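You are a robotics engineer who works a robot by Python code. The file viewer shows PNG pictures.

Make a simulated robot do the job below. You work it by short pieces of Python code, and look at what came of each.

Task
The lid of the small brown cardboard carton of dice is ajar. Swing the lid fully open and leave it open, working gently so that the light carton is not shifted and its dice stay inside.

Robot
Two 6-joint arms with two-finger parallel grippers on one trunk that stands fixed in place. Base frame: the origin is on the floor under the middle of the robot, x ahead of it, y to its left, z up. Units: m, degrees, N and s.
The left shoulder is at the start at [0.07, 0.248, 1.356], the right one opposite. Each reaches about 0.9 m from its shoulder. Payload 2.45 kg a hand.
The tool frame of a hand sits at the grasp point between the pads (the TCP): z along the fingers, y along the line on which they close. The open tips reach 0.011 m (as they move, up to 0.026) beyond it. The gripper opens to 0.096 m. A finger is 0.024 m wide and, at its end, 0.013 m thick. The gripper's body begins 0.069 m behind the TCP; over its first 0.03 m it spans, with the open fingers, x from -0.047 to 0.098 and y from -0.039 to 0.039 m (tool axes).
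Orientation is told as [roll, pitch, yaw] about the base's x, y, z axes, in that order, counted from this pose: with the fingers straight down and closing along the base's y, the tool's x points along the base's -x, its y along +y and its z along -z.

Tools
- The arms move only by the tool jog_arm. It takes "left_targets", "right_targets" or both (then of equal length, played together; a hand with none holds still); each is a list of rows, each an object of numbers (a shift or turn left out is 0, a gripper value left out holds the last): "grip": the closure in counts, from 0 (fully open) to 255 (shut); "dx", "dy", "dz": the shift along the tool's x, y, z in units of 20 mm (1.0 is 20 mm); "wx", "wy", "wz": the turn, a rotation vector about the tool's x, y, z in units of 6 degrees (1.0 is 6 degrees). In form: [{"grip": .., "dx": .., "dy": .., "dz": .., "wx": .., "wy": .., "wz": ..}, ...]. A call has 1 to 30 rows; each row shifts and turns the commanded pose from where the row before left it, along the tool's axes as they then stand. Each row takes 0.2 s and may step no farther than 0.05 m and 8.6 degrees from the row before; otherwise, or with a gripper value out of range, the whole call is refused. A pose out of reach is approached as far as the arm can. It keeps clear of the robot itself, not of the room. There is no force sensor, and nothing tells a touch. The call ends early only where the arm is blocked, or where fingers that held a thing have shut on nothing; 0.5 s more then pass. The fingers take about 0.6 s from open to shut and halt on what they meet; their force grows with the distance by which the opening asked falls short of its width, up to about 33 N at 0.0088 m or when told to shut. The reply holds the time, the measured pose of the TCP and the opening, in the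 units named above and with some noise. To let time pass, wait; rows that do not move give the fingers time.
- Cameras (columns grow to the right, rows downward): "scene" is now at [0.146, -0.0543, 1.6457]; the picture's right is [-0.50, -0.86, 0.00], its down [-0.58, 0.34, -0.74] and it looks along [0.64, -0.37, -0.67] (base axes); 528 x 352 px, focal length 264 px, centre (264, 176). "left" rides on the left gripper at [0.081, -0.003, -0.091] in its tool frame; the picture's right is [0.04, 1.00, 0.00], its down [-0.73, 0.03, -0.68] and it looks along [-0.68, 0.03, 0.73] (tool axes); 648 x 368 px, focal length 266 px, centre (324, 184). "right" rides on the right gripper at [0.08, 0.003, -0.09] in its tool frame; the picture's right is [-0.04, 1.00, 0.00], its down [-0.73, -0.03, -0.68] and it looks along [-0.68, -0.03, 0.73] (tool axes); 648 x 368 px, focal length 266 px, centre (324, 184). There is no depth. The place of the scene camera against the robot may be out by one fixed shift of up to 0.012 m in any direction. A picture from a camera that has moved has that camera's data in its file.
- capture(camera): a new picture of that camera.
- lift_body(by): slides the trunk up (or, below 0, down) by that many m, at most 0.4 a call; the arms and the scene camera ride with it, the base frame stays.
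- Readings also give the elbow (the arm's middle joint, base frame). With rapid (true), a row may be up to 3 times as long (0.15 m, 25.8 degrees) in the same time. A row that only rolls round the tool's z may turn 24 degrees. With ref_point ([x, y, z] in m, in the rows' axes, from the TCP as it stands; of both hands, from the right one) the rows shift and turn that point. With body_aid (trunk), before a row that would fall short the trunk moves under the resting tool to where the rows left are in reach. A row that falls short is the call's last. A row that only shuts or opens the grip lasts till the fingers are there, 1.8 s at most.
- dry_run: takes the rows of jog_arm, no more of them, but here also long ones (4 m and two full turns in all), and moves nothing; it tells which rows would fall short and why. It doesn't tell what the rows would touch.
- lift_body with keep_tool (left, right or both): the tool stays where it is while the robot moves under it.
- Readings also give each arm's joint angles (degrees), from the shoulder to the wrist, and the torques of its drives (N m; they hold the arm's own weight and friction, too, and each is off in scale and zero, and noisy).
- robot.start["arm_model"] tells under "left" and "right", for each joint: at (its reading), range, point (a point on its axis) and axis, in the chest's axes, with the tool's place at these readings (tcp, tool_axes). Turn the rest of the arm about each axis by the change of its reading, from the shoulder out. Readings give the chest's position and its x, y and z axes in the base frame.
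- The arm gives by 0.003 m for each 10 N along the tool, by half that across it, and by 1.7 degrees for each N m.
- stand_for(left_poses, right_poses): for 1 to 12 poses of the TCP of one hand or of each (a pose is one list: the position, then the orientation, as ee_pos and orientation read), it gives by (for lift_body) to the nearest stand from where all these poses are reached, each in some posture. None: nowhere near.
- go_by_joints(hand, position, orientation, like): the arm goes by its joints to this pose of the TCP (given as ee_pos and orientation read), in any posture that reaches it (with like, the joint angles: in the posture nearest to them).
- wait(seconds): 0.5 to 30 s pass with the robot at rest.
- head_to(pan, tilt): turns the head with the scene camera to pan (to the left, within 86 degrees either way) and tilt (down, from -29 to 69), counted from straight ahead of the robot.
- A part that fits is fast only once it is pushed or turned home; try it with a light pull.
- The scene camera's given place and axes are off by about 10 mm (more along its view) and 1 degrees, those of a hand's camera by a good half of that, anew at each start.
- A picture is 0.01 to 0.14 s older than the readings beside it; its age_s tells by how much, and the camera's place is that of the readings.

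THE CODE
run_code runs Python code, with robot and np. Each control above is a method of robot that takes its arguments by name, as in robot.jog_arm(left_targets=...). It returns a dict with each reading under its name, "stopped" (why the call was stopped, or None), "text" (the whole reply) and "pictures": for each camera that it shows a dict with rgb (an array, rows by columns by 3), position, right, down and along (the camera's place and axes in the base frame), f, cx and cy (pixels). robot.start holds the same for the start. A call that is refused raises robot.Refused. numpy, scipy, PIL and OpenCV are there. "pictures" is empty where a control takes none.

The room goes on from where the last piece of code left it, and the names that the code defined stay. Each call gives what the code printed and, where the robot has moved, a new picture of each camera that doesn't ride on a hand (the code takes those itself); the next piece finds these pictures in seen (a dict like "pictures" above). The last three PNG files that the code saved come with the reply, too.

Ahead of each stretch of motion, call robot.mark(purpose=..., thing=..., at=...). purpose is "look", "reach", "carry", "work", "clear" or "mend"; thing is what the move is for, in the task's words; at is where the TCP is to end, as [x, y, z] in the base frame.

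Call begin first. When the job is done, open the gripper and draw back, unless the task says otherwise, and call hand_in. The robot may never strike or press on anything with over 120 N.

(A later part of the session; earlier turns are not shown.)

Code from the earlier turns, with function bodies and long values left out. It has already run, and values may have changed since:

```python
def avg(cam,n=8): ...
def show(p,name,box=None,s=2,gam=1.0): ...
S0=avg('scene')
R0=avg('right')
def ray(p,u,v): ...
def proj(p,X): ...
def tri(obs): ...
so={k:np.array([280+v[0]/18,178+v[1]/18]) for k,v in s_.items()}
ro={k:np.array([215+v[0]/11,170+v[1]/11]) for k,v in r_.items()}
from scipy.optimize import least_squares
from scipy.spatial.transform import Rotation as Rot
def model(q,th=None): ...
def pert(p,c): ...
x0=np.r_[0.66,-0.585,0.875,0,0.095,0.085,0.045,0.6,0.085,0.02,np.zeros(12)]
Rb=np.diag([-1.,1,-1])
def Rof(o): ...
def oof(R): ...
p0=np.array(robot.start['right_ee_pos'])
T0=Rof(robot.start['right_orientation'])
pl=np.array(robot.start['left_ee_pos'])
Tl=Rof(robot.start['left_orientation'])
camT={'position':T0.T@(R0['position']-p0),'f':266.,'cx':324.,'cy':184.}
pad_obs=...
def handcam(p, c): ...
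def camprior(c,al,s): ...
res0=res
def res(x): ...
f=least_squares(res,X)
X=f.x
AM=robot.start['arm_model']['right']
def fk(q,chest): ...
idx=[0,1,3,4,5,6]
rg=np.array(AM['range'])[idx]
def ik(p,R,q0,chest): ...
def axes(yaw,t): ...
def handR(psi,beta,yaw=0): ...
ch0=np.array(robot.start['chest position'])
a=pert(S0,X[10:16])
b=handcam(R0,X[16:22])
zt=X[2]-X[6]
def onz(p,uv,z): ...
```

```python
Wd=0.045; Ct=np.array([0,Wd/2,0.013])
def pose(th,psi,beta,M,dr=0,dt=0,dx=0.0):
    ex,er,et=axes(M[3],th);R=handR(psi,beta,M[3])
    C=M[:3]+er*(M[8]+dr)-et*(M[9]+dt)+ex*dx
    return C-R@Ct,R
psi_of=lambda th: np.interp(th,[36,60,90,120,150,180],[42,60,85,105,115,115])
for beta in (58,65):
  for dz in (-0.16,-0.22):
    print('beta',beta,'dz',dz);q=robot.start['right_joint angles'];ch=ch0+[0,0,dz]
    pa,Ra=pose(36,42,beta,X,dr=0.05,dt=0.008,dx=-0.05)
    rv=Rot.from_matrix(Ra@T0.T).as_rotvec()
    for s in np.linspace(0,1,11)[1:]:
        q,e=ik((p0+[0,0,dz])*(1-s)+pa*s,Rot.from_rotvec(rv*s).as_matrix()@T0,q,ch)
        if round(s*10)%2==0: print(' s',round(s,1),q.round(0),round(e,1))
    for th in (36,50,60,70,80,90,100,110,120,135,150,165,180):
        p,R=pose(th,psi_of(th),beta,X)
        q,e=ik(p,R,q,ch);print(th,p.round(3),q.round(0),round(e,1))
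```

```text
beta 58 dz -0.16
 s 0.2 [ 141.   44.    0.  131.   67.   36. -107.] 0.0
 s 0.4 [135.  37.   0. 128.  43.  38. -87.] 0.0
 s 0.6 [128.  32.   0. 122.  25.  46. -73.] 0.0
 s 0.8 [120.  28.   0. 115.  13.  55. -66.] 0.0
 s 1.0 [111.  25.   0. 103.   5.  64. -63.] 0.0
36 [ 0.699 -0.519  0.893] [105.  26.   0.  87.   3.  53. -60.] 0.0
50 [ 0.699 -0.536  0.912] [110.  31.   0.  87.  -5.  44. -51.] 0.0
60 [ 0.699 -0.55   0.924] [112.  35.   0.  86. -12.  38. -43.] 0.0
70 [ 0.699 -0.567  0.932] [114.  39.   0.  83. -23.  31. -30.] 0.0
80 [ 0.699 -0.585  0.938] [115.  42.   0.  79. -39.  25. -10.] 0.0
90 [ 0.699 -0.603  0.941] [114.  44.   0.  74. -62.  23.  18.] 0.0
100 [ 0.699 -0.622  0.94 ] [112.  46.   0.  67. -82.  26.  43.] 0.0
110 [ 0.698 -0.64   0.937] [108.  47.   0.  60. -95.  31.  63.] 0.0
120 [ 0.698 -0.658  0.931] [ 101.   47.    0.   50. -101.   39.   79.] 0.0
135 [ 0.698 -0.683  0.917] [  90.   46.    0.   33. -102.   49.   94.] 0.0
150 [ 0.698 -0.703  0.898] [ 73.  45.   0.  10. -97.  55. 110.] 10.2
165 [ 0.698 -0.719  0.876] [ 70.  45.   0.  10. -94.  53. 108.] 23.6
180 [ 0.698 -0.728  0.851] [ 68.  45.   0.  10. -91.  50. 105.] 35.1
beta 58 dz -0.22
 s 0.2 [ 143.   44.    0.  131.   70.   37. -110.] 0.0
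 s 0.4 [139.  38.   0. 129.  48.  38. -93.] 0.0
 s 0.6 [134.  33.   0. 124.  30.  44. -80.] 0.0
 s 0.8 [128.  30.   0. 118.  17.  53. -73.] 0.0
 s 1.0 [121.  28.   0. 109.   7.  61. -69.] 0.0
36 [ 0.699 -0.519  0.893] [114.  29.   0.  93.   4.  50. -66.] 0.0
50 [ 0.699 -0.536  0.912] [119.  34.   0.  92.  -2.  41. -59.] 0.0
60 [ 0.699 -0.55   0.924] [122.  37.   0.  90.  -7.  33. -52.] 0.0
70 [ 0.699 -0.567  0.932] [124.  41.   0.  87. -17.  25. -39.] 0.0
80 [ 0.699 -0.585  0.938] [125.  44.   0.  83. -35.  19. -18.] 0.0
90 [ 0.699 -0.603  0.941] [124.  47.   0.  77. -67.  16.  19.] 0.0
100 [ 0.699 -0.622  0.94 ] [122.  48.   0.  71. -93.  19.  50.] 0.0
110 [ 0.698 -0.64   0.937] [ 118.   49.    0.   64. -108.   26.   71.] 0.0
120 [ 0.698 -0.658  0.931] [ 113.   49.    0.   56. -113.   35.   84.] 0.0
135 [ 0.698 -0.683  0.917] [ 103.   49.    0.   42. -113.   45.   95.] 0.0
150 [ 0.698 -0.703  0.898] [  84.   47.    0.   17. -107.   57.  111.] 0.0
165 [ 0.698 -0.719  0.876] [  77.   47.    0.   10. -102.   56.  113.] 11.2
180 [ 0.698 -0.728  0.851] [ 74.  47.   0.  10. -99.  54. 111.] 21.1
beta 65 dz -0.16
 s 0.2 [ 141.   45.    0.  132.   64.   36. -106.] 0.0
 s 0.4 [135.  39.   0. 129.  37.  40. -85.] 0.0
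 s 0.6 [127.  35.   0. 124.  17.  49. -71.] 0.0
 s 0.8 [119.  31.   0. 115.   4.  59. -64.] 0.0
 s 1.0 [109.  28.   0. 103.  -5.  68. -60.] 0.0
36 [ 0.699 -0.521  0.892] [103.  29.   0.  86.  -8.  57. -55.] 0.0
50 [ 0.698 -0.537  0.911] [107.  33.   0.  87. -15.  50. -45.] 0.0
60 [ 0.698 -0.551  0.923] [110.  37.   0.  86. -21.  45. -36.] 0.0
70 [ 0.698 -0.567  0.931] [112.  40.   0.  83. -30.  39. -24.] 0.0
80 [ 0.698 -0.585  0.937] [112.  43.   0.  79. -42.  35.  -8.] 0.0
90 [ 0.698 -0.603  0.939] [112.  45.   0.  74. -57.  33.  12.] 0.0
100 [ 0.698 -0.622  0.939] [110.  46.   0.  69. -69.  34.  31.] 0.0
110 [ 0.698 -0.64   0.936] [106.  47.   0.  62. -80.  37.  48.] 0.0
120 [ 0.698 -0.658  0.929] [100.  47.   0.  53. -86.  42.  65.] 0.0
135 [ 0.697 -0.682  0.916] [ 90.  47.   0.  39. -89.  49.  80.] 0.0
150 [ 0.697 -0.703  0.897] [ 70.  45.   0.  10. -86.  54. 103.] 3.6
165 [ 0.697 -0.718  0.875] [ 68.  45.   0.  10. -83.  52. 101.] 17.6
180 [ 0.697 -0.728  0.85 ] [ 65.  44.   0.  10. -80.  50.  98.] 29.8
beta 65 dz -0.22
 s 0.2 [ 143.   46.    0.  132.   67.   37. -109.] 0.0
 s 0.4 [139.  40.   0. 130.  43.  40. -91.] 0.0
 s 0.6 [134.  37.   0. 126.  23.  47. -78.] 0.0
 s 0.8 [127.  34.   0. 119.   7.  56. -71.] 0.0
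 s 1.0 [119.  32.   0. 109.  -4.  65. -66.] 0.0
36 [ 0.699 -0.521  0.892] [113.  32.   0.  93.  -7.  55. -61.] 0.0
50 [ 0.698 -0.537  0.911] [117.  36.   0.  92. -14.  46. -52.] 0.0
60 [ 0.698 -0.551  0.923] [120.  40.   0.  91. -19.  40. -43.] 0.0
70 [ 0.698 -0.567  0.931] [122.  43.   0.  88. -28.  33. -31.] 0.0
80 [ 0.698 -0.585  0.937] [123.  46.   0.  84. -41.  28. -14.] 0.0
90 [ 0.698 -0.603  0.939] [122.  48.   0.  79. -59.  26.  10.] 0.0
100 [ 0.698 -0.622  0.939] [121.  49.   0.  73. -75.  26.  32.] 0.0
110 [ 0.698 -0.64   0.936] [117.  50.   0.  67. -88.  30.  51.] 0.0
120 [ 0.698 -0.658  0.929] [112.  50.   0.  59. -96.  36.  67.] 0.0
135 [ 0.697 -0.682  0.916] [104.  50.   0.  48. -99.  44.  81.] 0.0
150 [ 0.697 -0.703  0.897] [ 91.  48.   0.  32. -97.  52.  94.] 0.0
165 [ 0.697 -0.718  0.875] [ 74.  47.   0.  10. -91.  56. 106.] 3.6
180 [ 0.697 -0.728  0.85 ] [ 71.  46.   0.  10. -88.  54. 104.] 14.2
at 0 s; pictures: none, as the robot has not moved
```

```python
robot.mark(purpose="reach",thing="lid of the small brown cardboard carton",at=[0.364,-0.398,0.897])
r=robot.lift_body(by=-0.19);print(r['text'])
R1=avg('right');S1=avg('scene')
P=model(X)
for p,c in((handcam(R1,X[16:22]),'R'),(pert(S1,X[10:16]),'S')):
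    uv=np.array([proj(p,v) for v in P.values()]);print(c,uv.min(0),uv.max(0))
show(R1,'a.png')
```

```text
time: 2.9
left_ee_pos: [0.6786, 0.248, 0.8956]
left_orientation: [0.2, 0.2, 0.1]
left_grip_width: 0.0962
left_joint angles: [114.4, 0.0, 0.0, 67.0, -0.1, -47.3, 0.0]
left_joint torques: [25.37, -0.48, -0.09, -5.29, -0.02, -0.05, -0.05]
left_elbow: [0.4237, 0.2485, 1.2924]
right_ee_pos: [0.3646, -0.3967, 0.8972]
right_orientation: [0.1, 0.1, 0.0]
right_grip_width: 0.096
right_joint angles: [147.2, 54.1, 0.0, 133.9, 88.1, 42.8, -124.3]
right_joint torques: [10.82, -9.96, -0.14, -0.48, 0.05, -0.04, -0.03]
right_elbow: [0.2187, -0.5525, 1.3352]
trunk travel left (down, up): [-0.65, 0.19]
chest position: [0.0043, -0.001, 1.1669]
chest axes: [[1.0, 0.0, -0.0039], [0.0, 1.0, 0.001], [0.0039, -0.001, 1.0]]
head pan, tilt: [-30.3, 42.1]
R [188.02667601 263.0998466 ] [272.57248994 371.86228181]
S [290.76242174 149.56550278] [328.76142222 191.97765009]
at 3 s; pictures: scene, a.png
```

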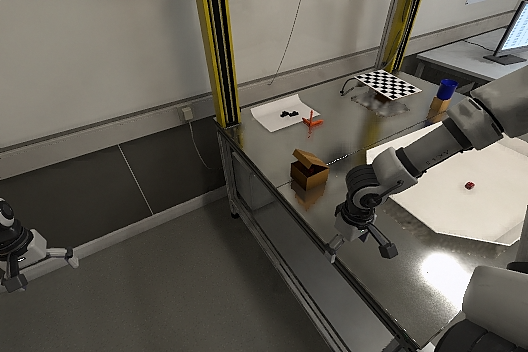

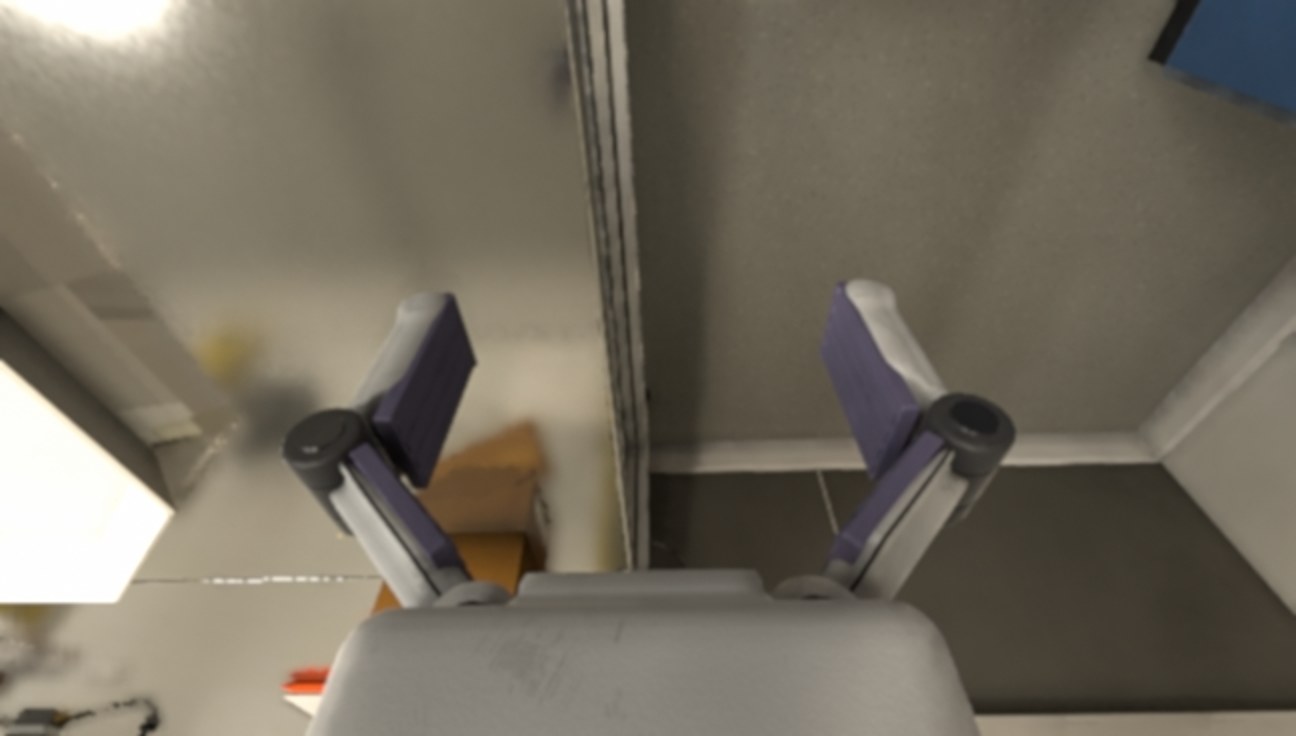

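```python
from PIL import ImageDraw
E=[('nHt','fHt'),('nFt','fFt'),('nFb','fFb'),('nL','fL'),('nT','fT')]+[(n+a,n+b) for n in 'nf' for a,b in(('Ht','Ft'),('Ft','Fb'),('Ht','Hb'),('Hb','Fb'),('Ht','L'),('L','T'))]
def over(p,pc,P,name,box,s,gam=.7,lines=True):
    im=show(p,name,box,s,gam);d=ImageDraw.Draw(im)
    g=lambda k:tuple((proj(pc,P[k])-box[:2])*s)
    if lines:
        for a,b in E:d.line([g(a),g(b)],fill=(0,255,255))
    else:
        for k in P:
            u,v=g(k);d.ellipse([u-3,v-3,u+3,v+3],outline=(0,255,255));d.text((u+5,v),k,fill=(0,255,255))
    im.save(name)
over(S1,pert(S1,X[10:16]),P,'a.png',(282,142,337,200),16,lines=False)
over(R1,handcam(R1,X[16:22]),P,'b.png',(170,200,290,320),8,lines=False)
```

```text
at 3 s; pictures: a.png, b.png
```

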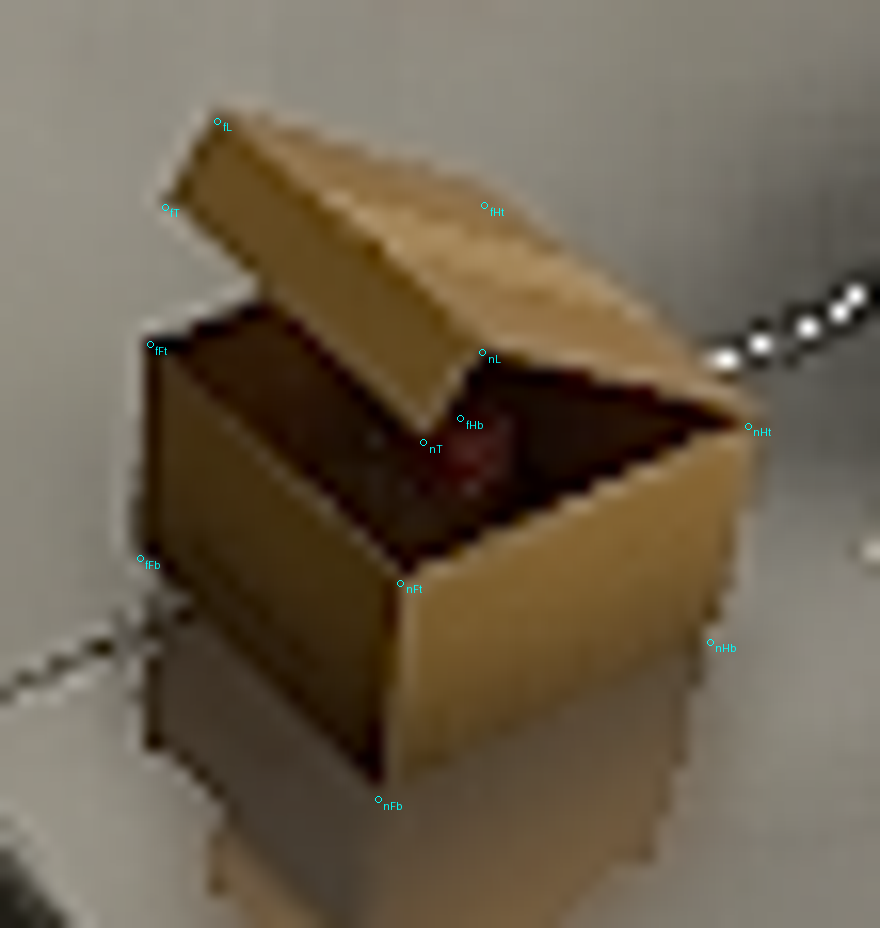

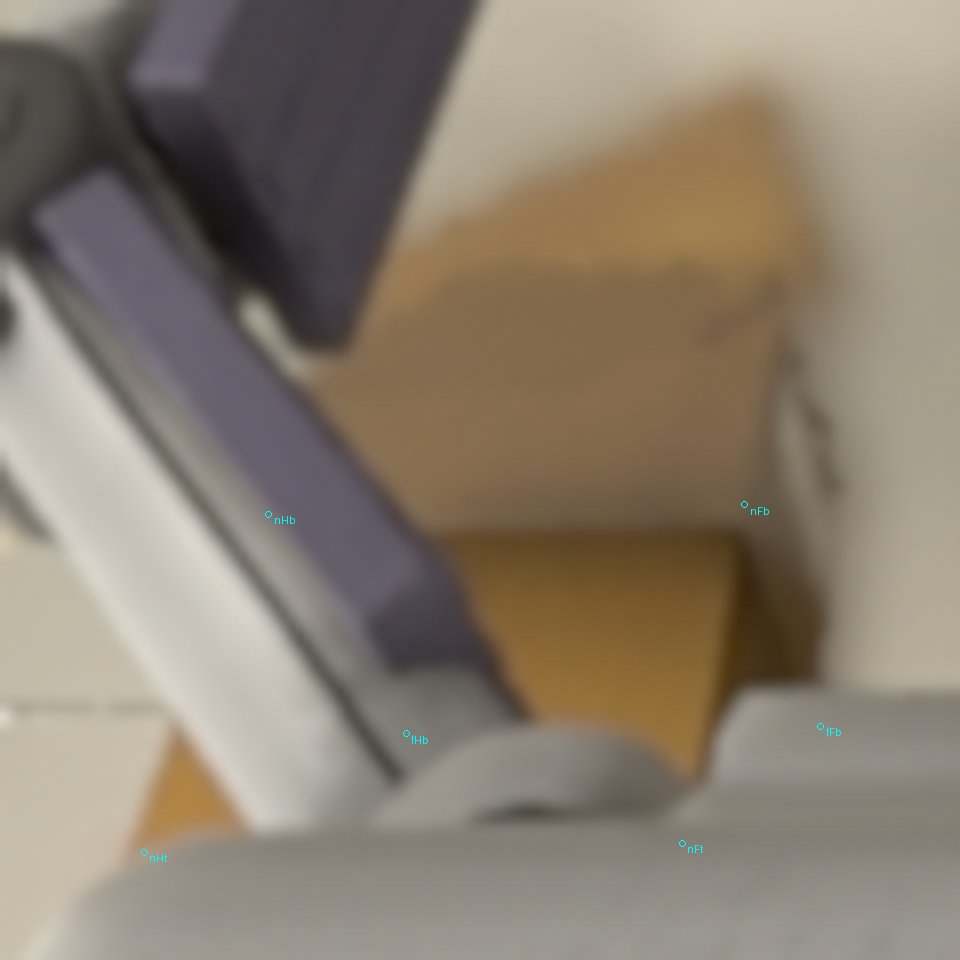

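```python
def cv(d,o,s): return {k:np.array([o[0]+v[0]/s,o[1]+v[1]/s]) for k,v in d.items()}
s1=cv({'fL':(222,100),'fT':(160,200),'fFt':(147,338),'fFb':(142,558),'nFt':(403,576),'nFb':(382,790),'nHt':(762,415),'nL':(485,340),'nT':(425,440),'fHt':(490,185)},(282,142),16)
r1=cv({'nFb':(742,530)},(170,200),8)
OBS=[('S',S0,so,.6),('R',R0,ro,.7),('S',S1,s1,.6),('R',R1,r1,.7)]
def res(x):
    P=model(x); a=pert(S0,x[10:16]); ct=pert(camT,x[16:22]);r=[]
    for c,p,o,sg in OBS:
        pc=pert(p,x[10:16]) if c=='S' else handcam(p,x[16:22])
        r+=[(proj(pc,P[k])-o[k])/sg for k in o]
    r+=[(proj(ct,[k[0]*0.0113,k[1]*0.048,0.011-k[2]*x[22]])-v)/1.5 for k,v in pad_obs.items()]
    r+=[(proj(a,p0+T0@[0.011,-0.048,0.011])-(364.3,242.6))/1.5,(proj(a,p0+T0@[0.011,0.058,0.011])-(332.1,263.1))/1.5,(proj(a,pl+Tl@[0.011,-0.048,0.011])-(74,269.3))/2]
    return np.concatenate(r+[camprior(x[10:16],S0['along'],1),camprior(x[16:22],camT['along'],.6)])
np.set_printoptions(suppress=True,linewidth=150)
f=least_squares(res,X); X=f.x; print(X.round(4),f.cost);print(np.sqrt(np.diag(np.linalg.inv(f.jac.T@f.jac))).round(4))
def rows_for(poses,start,grips=None):
    p,R=start;rows=[]
    for i,(a,B) in enumerate(poses):
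        d=R.T@(a-p)/0.02;w=np.degrees(Rot.from_matrix(R.T@B).as_rotvec())/6
        row=dict(zip(('dx','dy','dz','wx','wy','wz'),map(float,np.r_[d,w])))
        if grips is not None: row['grip']=int(grips[i])
        rows.append(row);p,R=a,B
    return rows
def line(a,b,n,ease=True):
    rv=Rot.from_matrix(b[1]@a[1].T).as_rotvec();o=[]
    for s in np.linspace(0,1,n+1)[1:]:
        if ease: s=0.35*s+0.65*(3*s*s-2*s**3)
        o.append((a[0]*(1-s)+b[0]*s,Rot.from_rotvec(rv*s).as_matrix()@a[1]))
    return o
cur=lambda r:(np.array(r['right_ee_pos']),Rof(r['right_orientation']))
th0=np.degrees(X[7])
pre=pose(th0,42,65,X,dr=0.04,dt=0.008,dx=-0.095);print(pre[0],oof(pre[1]))
n=13;rows=rows_for(line(cur(r),pre,n),cur(r),np.minimum(135,np.arange(1,n+1)*15))
print(robot.dry_run(right_targets=rows)['text'])
```

```text
[ 0.7024 -0.5997  0.8399 -0.0059  0.0951  0.0964  0.0663  0.621   0.099   0.0235  0.0038  0.0002  0.0063  0.0302 -0.0143 -0.0058  0.0047 -0.0002
 -0.008  -0.0017  0.0016 -0.0054  0.0423] 25.41859070809466
[0.004  0.0031 0.0032 0.008  0.0013 0.0013 0.0012 0.0099 0.0013 0.001  0.0039 0.0044 0.0038 0.0043 0.0048 0.0053 0.0006 0.0007 0.0009 0.0041 0.0049
 0.0046 0.0007]
[ 0.59630038 -0.47869856  0.91556081] [-69.1668191  -37.33241053  57.5531022 ]
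every row is in reach
at 3 s; pictures: scene
```

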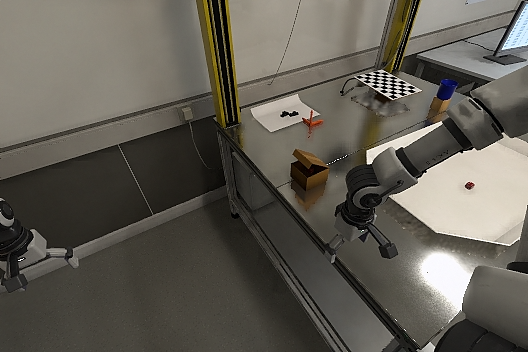

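```python
robot.mark(purpose="reach",thing="lid of the small brown cardboard carton",at=pre[0].round(3).tolist())
r=robot.jog_arm(right_targets=rows);print(r['text']);cmd=pre
R2=avg('right');S2=avg('scene');P=model(X)
over(R2,handcam(R2,X[16:22]),P,'a.png',(0,0,648,368),2,lines=False)
over(S2,pert(S2,X[10:16]),P,'b.png',(250,110,400,260),6,lines=False)
```

```text
time: 6.8
left_ee_pos: [0.6794, 0.2465, 0.8971]
left_orientation: [0.2, 0.2, 0.1]
left_grip_width: 0.0962
left_joint angles: [114.4, 0.0, 0.0, 67.0, -0.1, -47.3, 0.1]
left_joint torques: [25.73, -0.15, -0.02, -4.97, -0.02, 0.05, -0.06]
left_elbow: [0.4237, 0.2485, 1.2924]
right_ee_pos: [0.5953, -0.4791, 0.917]
right_orientation: [-69.3, -37.3, 57.5]
right_grip_width: 0.0446
right_joint angles: [118.0, 38.2, 0.0, 116.8, -9.6, 74.3, -68.8]
right_joint torques: [17.08, -4.55, -0.15, -1.64, -0.45, 1.05, -0.02]
right_elbow: [0.3459, -0.4824, 1.2756]
right joints allow a turn about the tool's z of: [240.0, -100.0]
trunk travel left (down, up): [-0.65, 0.19]
chest position: [0.005, -0.0011, 1.1653]
chest axes: [[1.0, 0.0, -0.0044], [0.0, 1.0, 0.001], [0.0044, -0.001, 1.0]]
head pan, tilt: [-30.3, 42.1]
at 7 s; pictures: scene, a.png, b.png
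```

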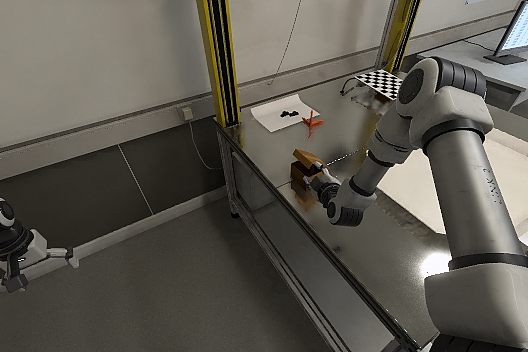

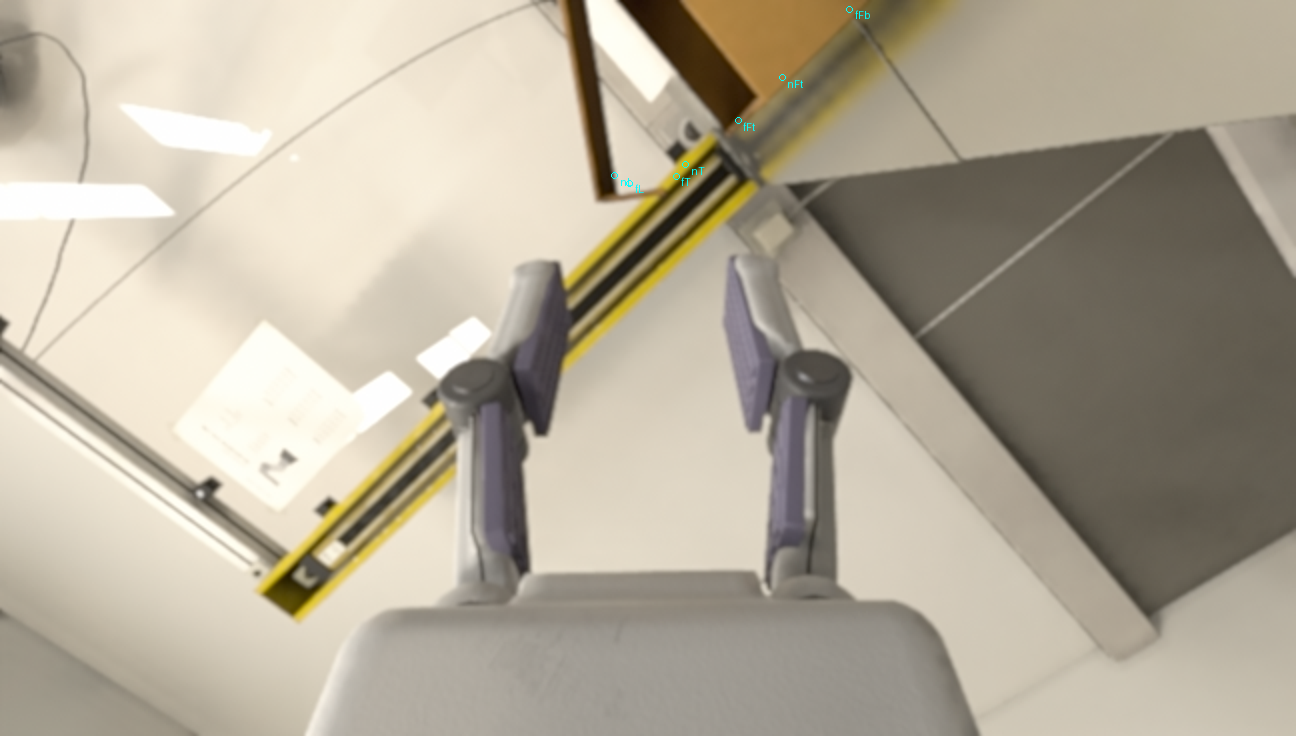

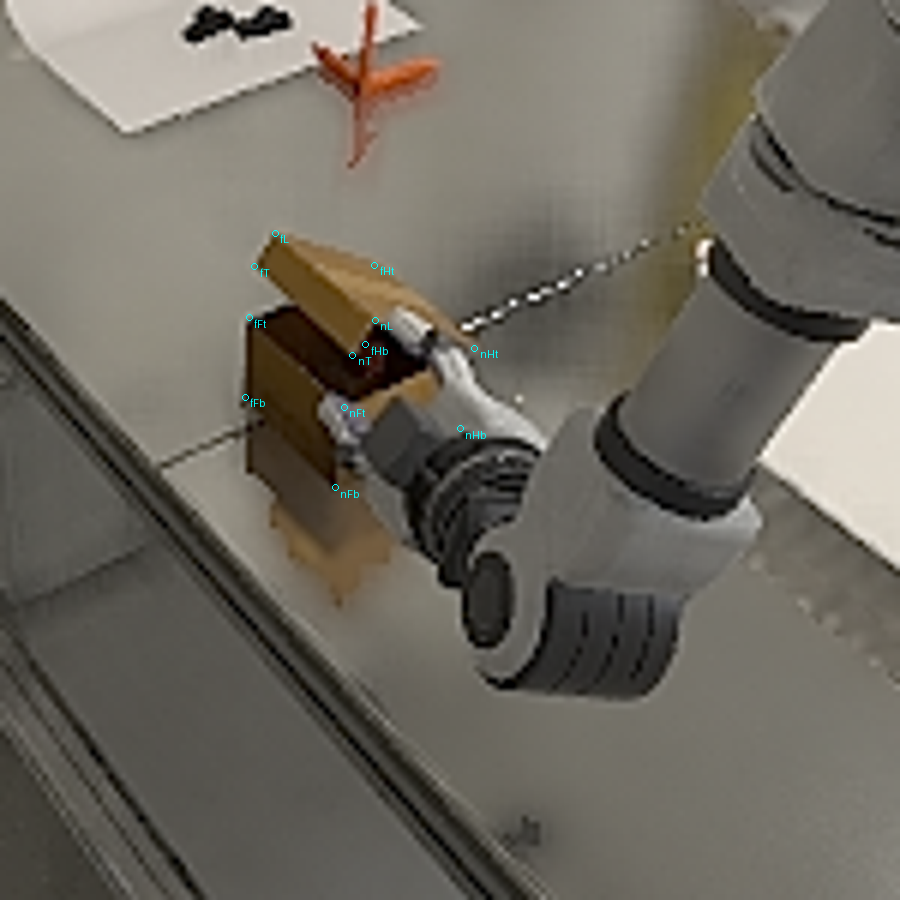

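```python
show(R2,'a.png',(270,0,440,115),8,.8)
show(R2,'b.png',(240,115,420,230),7,.8)
show(S2,'c.png',(282,142,337,200),16,.7)
```

```text
at 7 s; pictures: a.png, b.png, c.png
```

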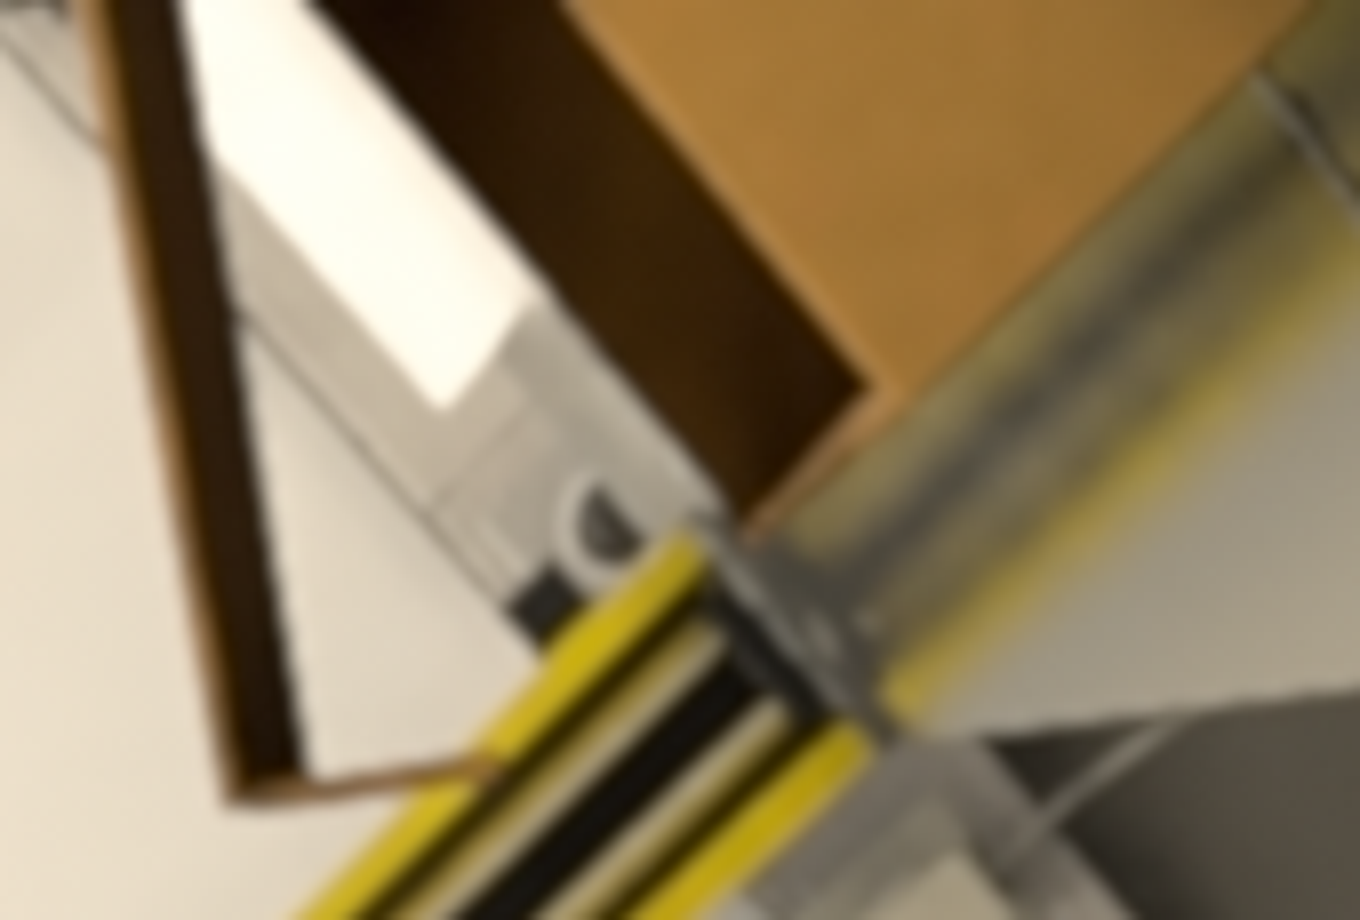

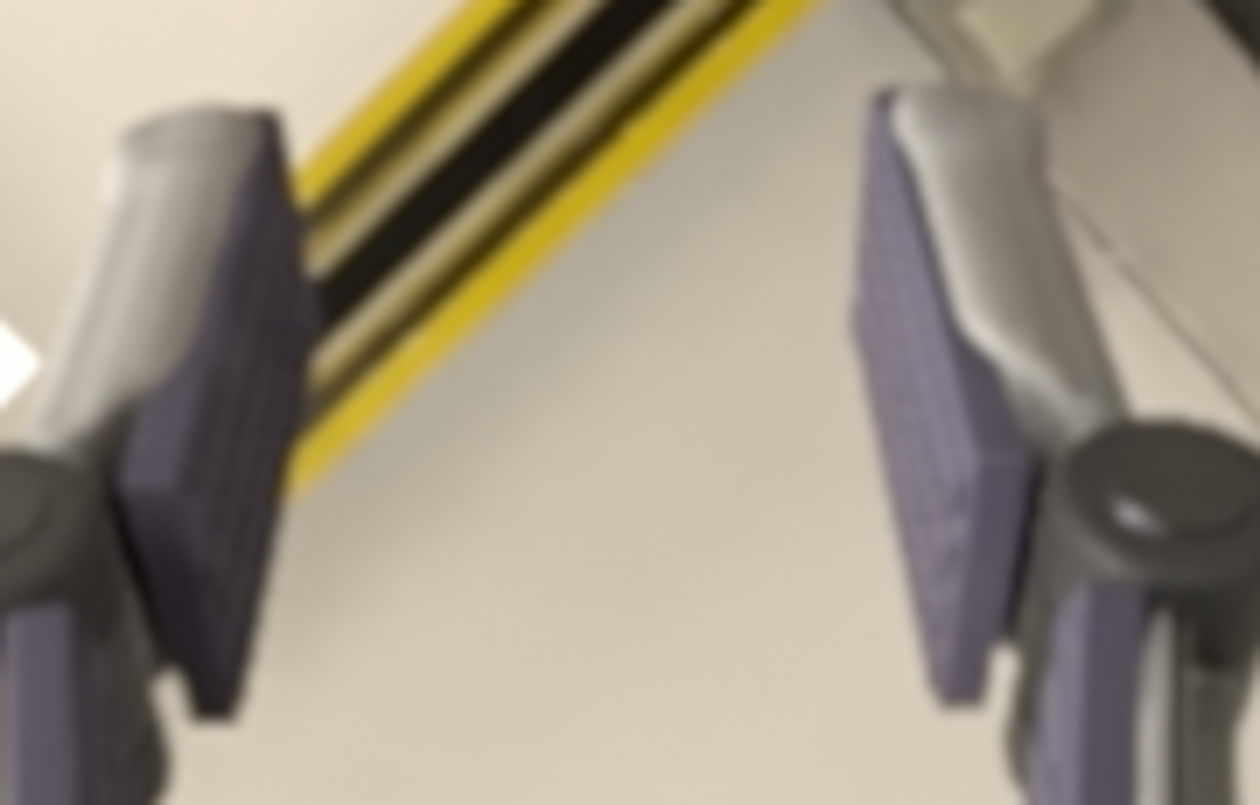

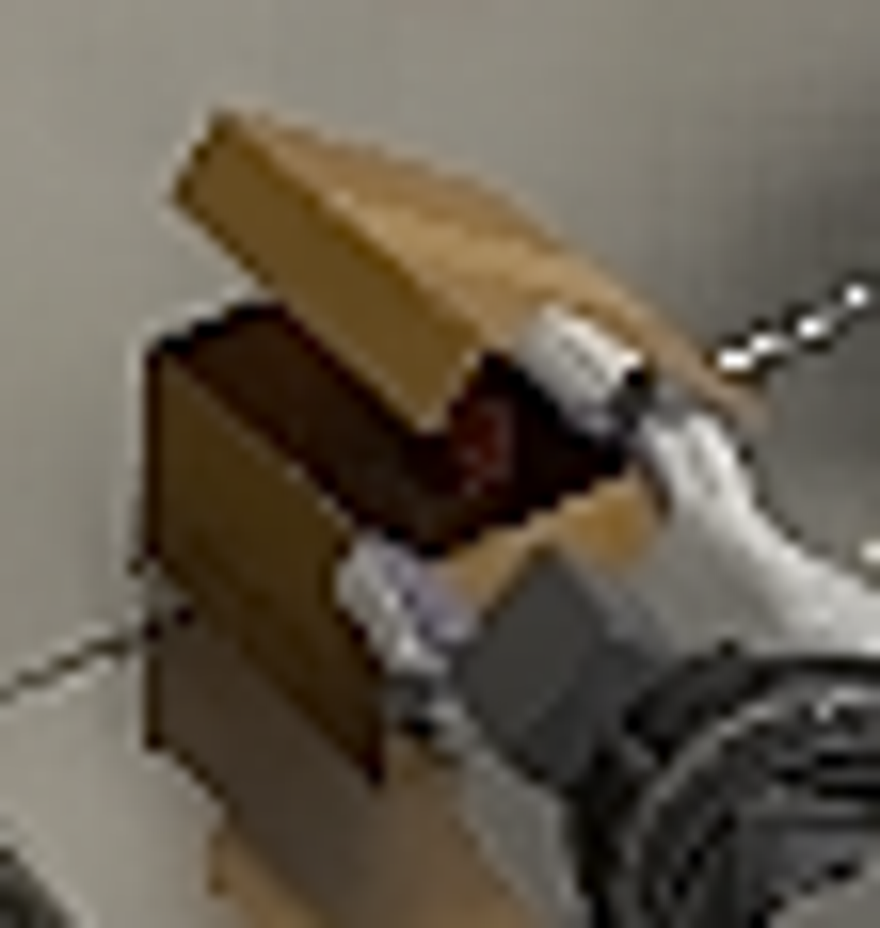

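```python
r2=cv({'nL':(225,808),'nT':(497,772),'nFt':(893,405),'fFt':(755,547),'fL':(298,800)},(270,0),8)
OBS.append(('R',R2,r2,.7))
LN=[(R2,'nHt','nL',(270+72/8,0)),(R2,'nHt','nFt',(270+560/8,0)),(R2,'fHt','fFt',(270+305/8,0)),(R2,'nFt','nFb',(270+1320/8,0)),(R2,'fHt','fL',(270+168/8,0))]
pad2=cv({(1,-1,0):(277,110),(-1,-1,0):(328,325),(1,-1,1):(178,490),(-1,-1,1):(238,720),(1,1,0):(870,92),(-1,1,0):(850,315),(1,1,1):(980,460),(-1,1,1):(935,708)},(240,115),7)
res1=res
def res(x):
    P=model(x);ct=pert(camT,x[16:22]);r=[res1(x)]
    for p,a,b,uv in LN:
        pc=handcam(p,x[16:22]);A=proj(pc,P[a]);B=proj(pc,P[b]);d=(B-A)/np.linalg.norm(B-A);e=np.array(uv)-A
        r.append([(d[0]*e[1]-d[1]*e[0])/.8])
    r+=[(proj(ct,[k[0]*0.0113,k[1]*0.0223,x[23]-k[2]*x[22]])-v)/1.5 for k,v in pad2.items()]
    a=pert(S2,x[10:16])
    r+=[(proj(a,pre[0]+pre[1]@[0,-0.034,x[23]-.001])-(282+532/16,142+328/16))/1,(proj(a,pre[0]+pre[1]@[-.011,0.029,x[23]])-(282+355/16,142+550/16))/1]
    return np.concatenate(r)
f=least_squares(res,np.r_[X[:23],0.025]); X=f.x; print(X.round(4),f.cost);print(np.sqrt(np.diag(np.linalg.inv(f.jac.T@f.jac))).round(4));print(f.fun.round(1))
over(R2,handcam(R2,X[16:22]),model(X),'a.png',(270,0,440,115),7)
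```

```text
[ 0.6917 -0.597   0.8511 -0.0086  0.0929  0.0955  0.0676  0.6172  0.0983  0.0224  0.0036  0.0021  0.013   0.0308 -0.0118 -0.0134  0.005   0.0003
 -0.0075  0.0003 -0.0042 -0.0023  0.0424  0.0247] 58.11547991477227
[0.0018 0.0009 0.0005 0.0047 0.001  0.0009 0.001  0.0056 0.0009 0.0005 0.0037 0.0041 0.0033 0.0037 0.004  0.0046 0.0004 0.0003 0.0008 0.0028 0.0029
 0.0016 0.0006 0.0005]
[ 0.4  0.1 -1.   0.2 -0.1  0.6 -0.2  0.1  0.6 -0.7 -0.3  0.4 -0.1  1.2  0.3 -0.7 -0.   0.6  0.2 -0.3 -0.   0.7  0.4  0.1  0.7 -1.9 -3.7 -1.   0.7
  2.   0.6 -1.8  0.   1.7  0.5 -0.8  0.2  0.7  0.6  0.4  0.   1.1  1.  -0.4  0.8 -0.4  0.1 -0.6  0.2 -0.7 -0.1 -0.  -1.1 -0.4  0.2 -0.1  0.4 -1.2
 -0.2  0.9  0.2  1.1 -1.5  0.7  0.4 -0.9  1.2  1.1 -1.3 -1.   1.5 -0.2 -0.7 -0.3 -1.  -0.9  0.3  0.   0.8  0.6  1.  -0.6  1.2 -1.2 -0.6  0.3 -0.3
  0.1 -1.  -0.3 -0.8 -0.4 -1.1  0.2  1.2 -0.1  1.2 -0.4  2.6 -1.  -1.1 -0.2  0.  -0.2 -0.8  0.  -0.6 -0.3  0.6  0.6 -1.9  0.9  1.6  0.3 -0.6 -0.7
  1.1  1.6 -0.5  1.7  0.9 -0.1 -0.8  0.2  0.5 -2.9  0.3 -1.6  0.4  1.9 -0.  -1.6  0.3]
at 7 s; pictures: a.png
```

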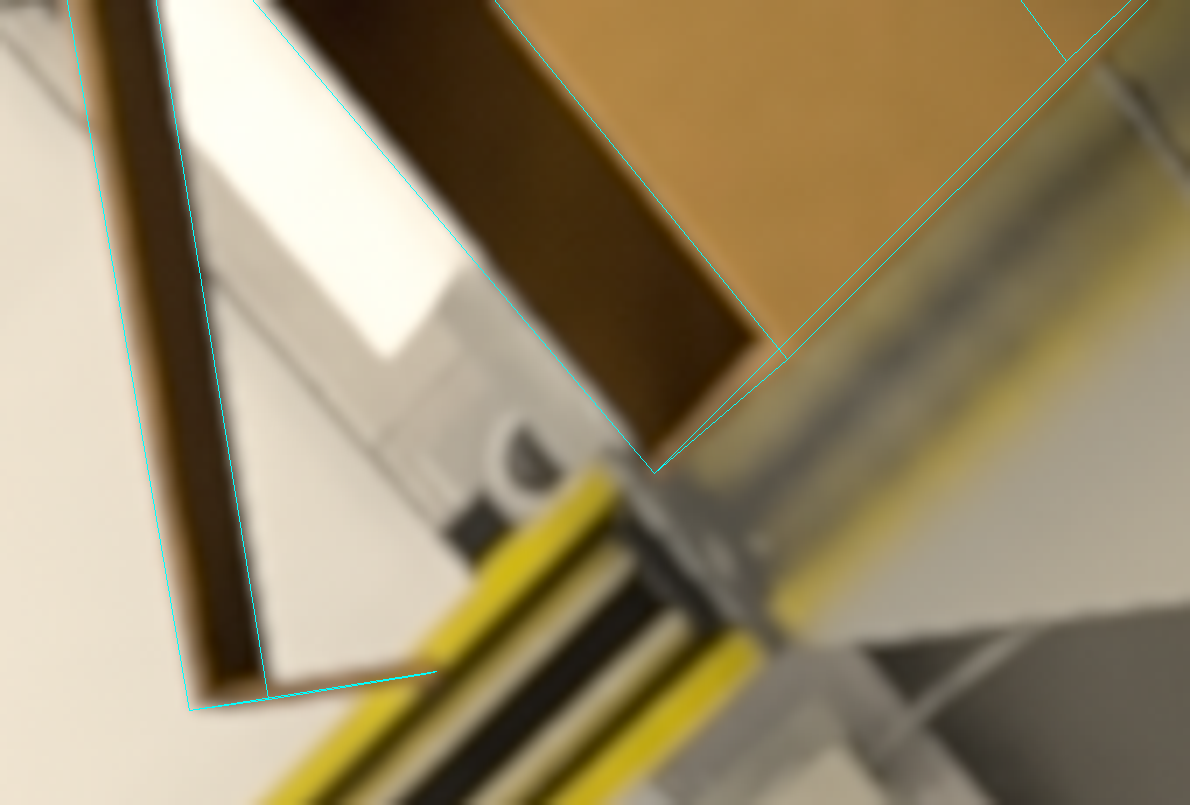

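```python
M=X.copy();th0=np.degrees(M[7]);DR=-0.002;DX=-0.006
ent=pose(th0,42,65,M,dr=DR,dt=0.008,dx=DX)
rows=rows_for(line(cmd,ent,8),cmd)
robot.mark(purpose="reach",thing="lid of the small brown cardboard carton",at=ent[0].round(3).tolist())
r=robot.jog_arm(right_targets=rows);cmd=ent;print(r['stopped'],r['right_ee_pos'],ent[0],r['right_orientation'],oof(ent[1]))
R3=avg('right');S3=avg('scene');P=model(X)
over(R3,handcam(R3,X[16:22]),P,'a.png',(200,0,480,240),4)
over(S3,pert(S3,X[10:16]),P,'b.png',(270,125,370,225),9,lines=False)
```

```text
None [0.671, -0.5119, 0.9024] [ 0.67466257 -0.51166399  0.90242088] [-69.3, -37.4, 57.4] [-69.1668191  -37.33241053  57.40043079]
at 9 s; pictures: scene, a.png, b.png
```

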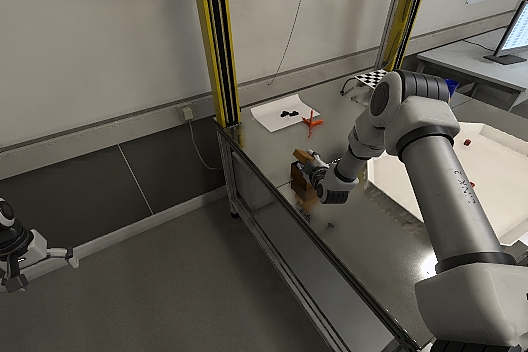

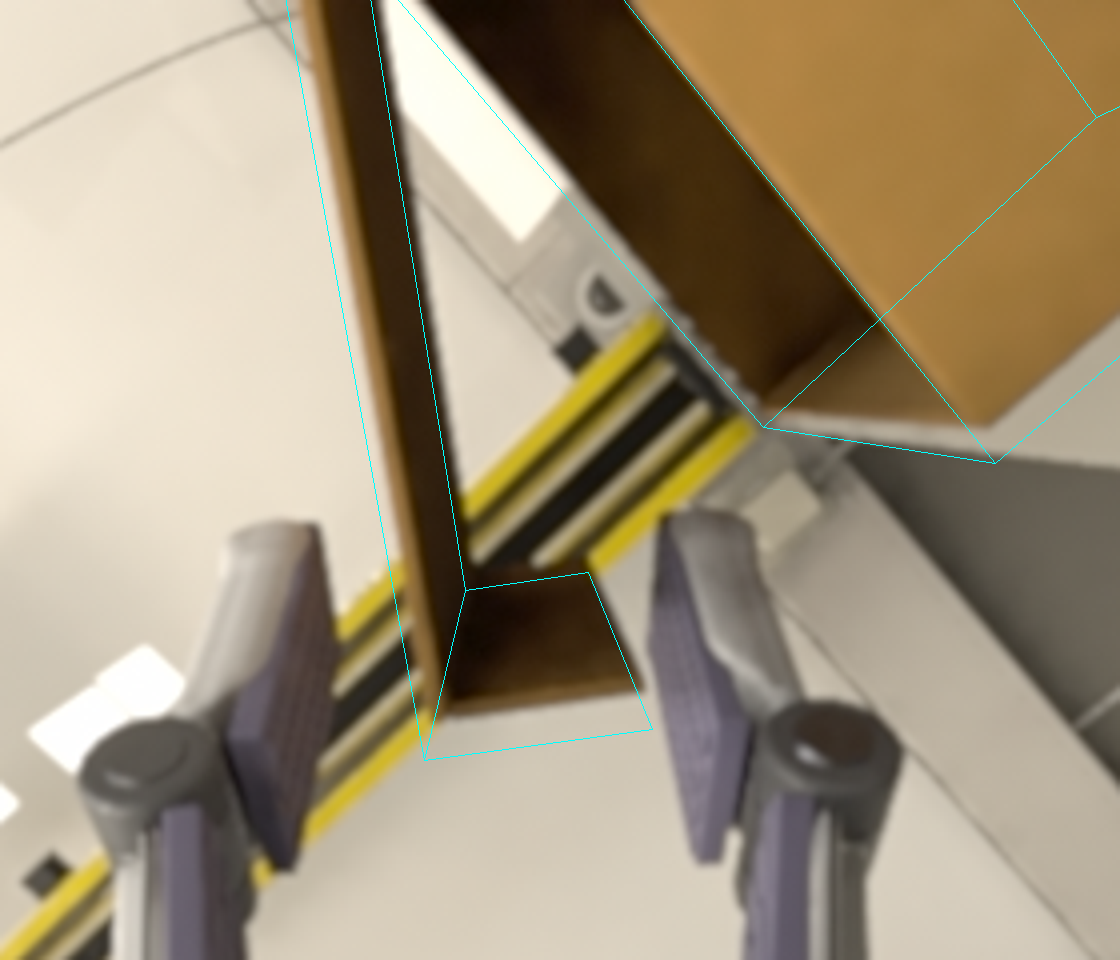

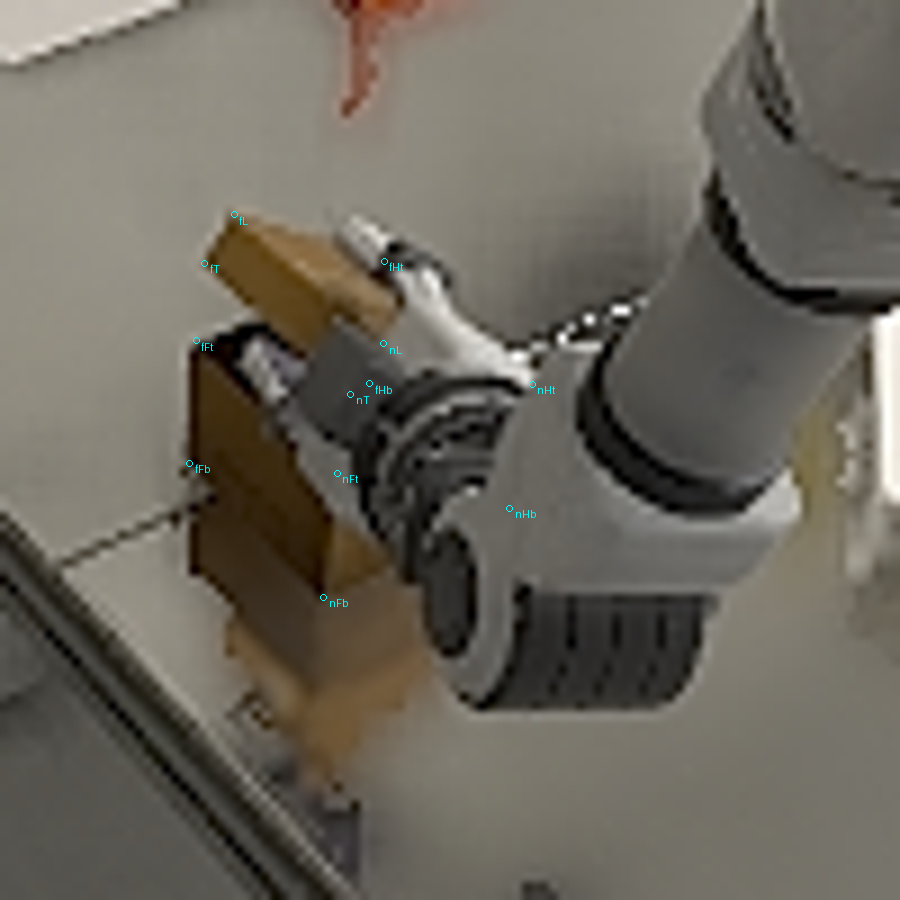

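```python
R3b=avg('right');print(R3['position'],R3b['position'],ent[0]+ent[1]@camT['position'],R2['position'],pre[0]+pre[1]@camT['position'])
print(R3b['along'],ent[1]@camT['along'],R2['along'])
print(np.abs(R3b['rgb']-R3['rgb']).mean())
show(R3b,'a.png',(260,0,480,200),6,.8)
```

```text
[ 0.5561 -0.5339  0.8787] [ 0.5561 -0.5339  0.8787] [ 0.5578012  -0.53415968  0.8764183 ] [ 0.4798 -0.502   0.8925] [ 0.47949937 -0.50150555  0.88955824]
[0.9534 0.2005 0.2253] [0.95376891 0.20037175 0.22425229] [0.9532 0.199  0.2277]
1.329458359892199
at 9 s; pictures: a.png
```

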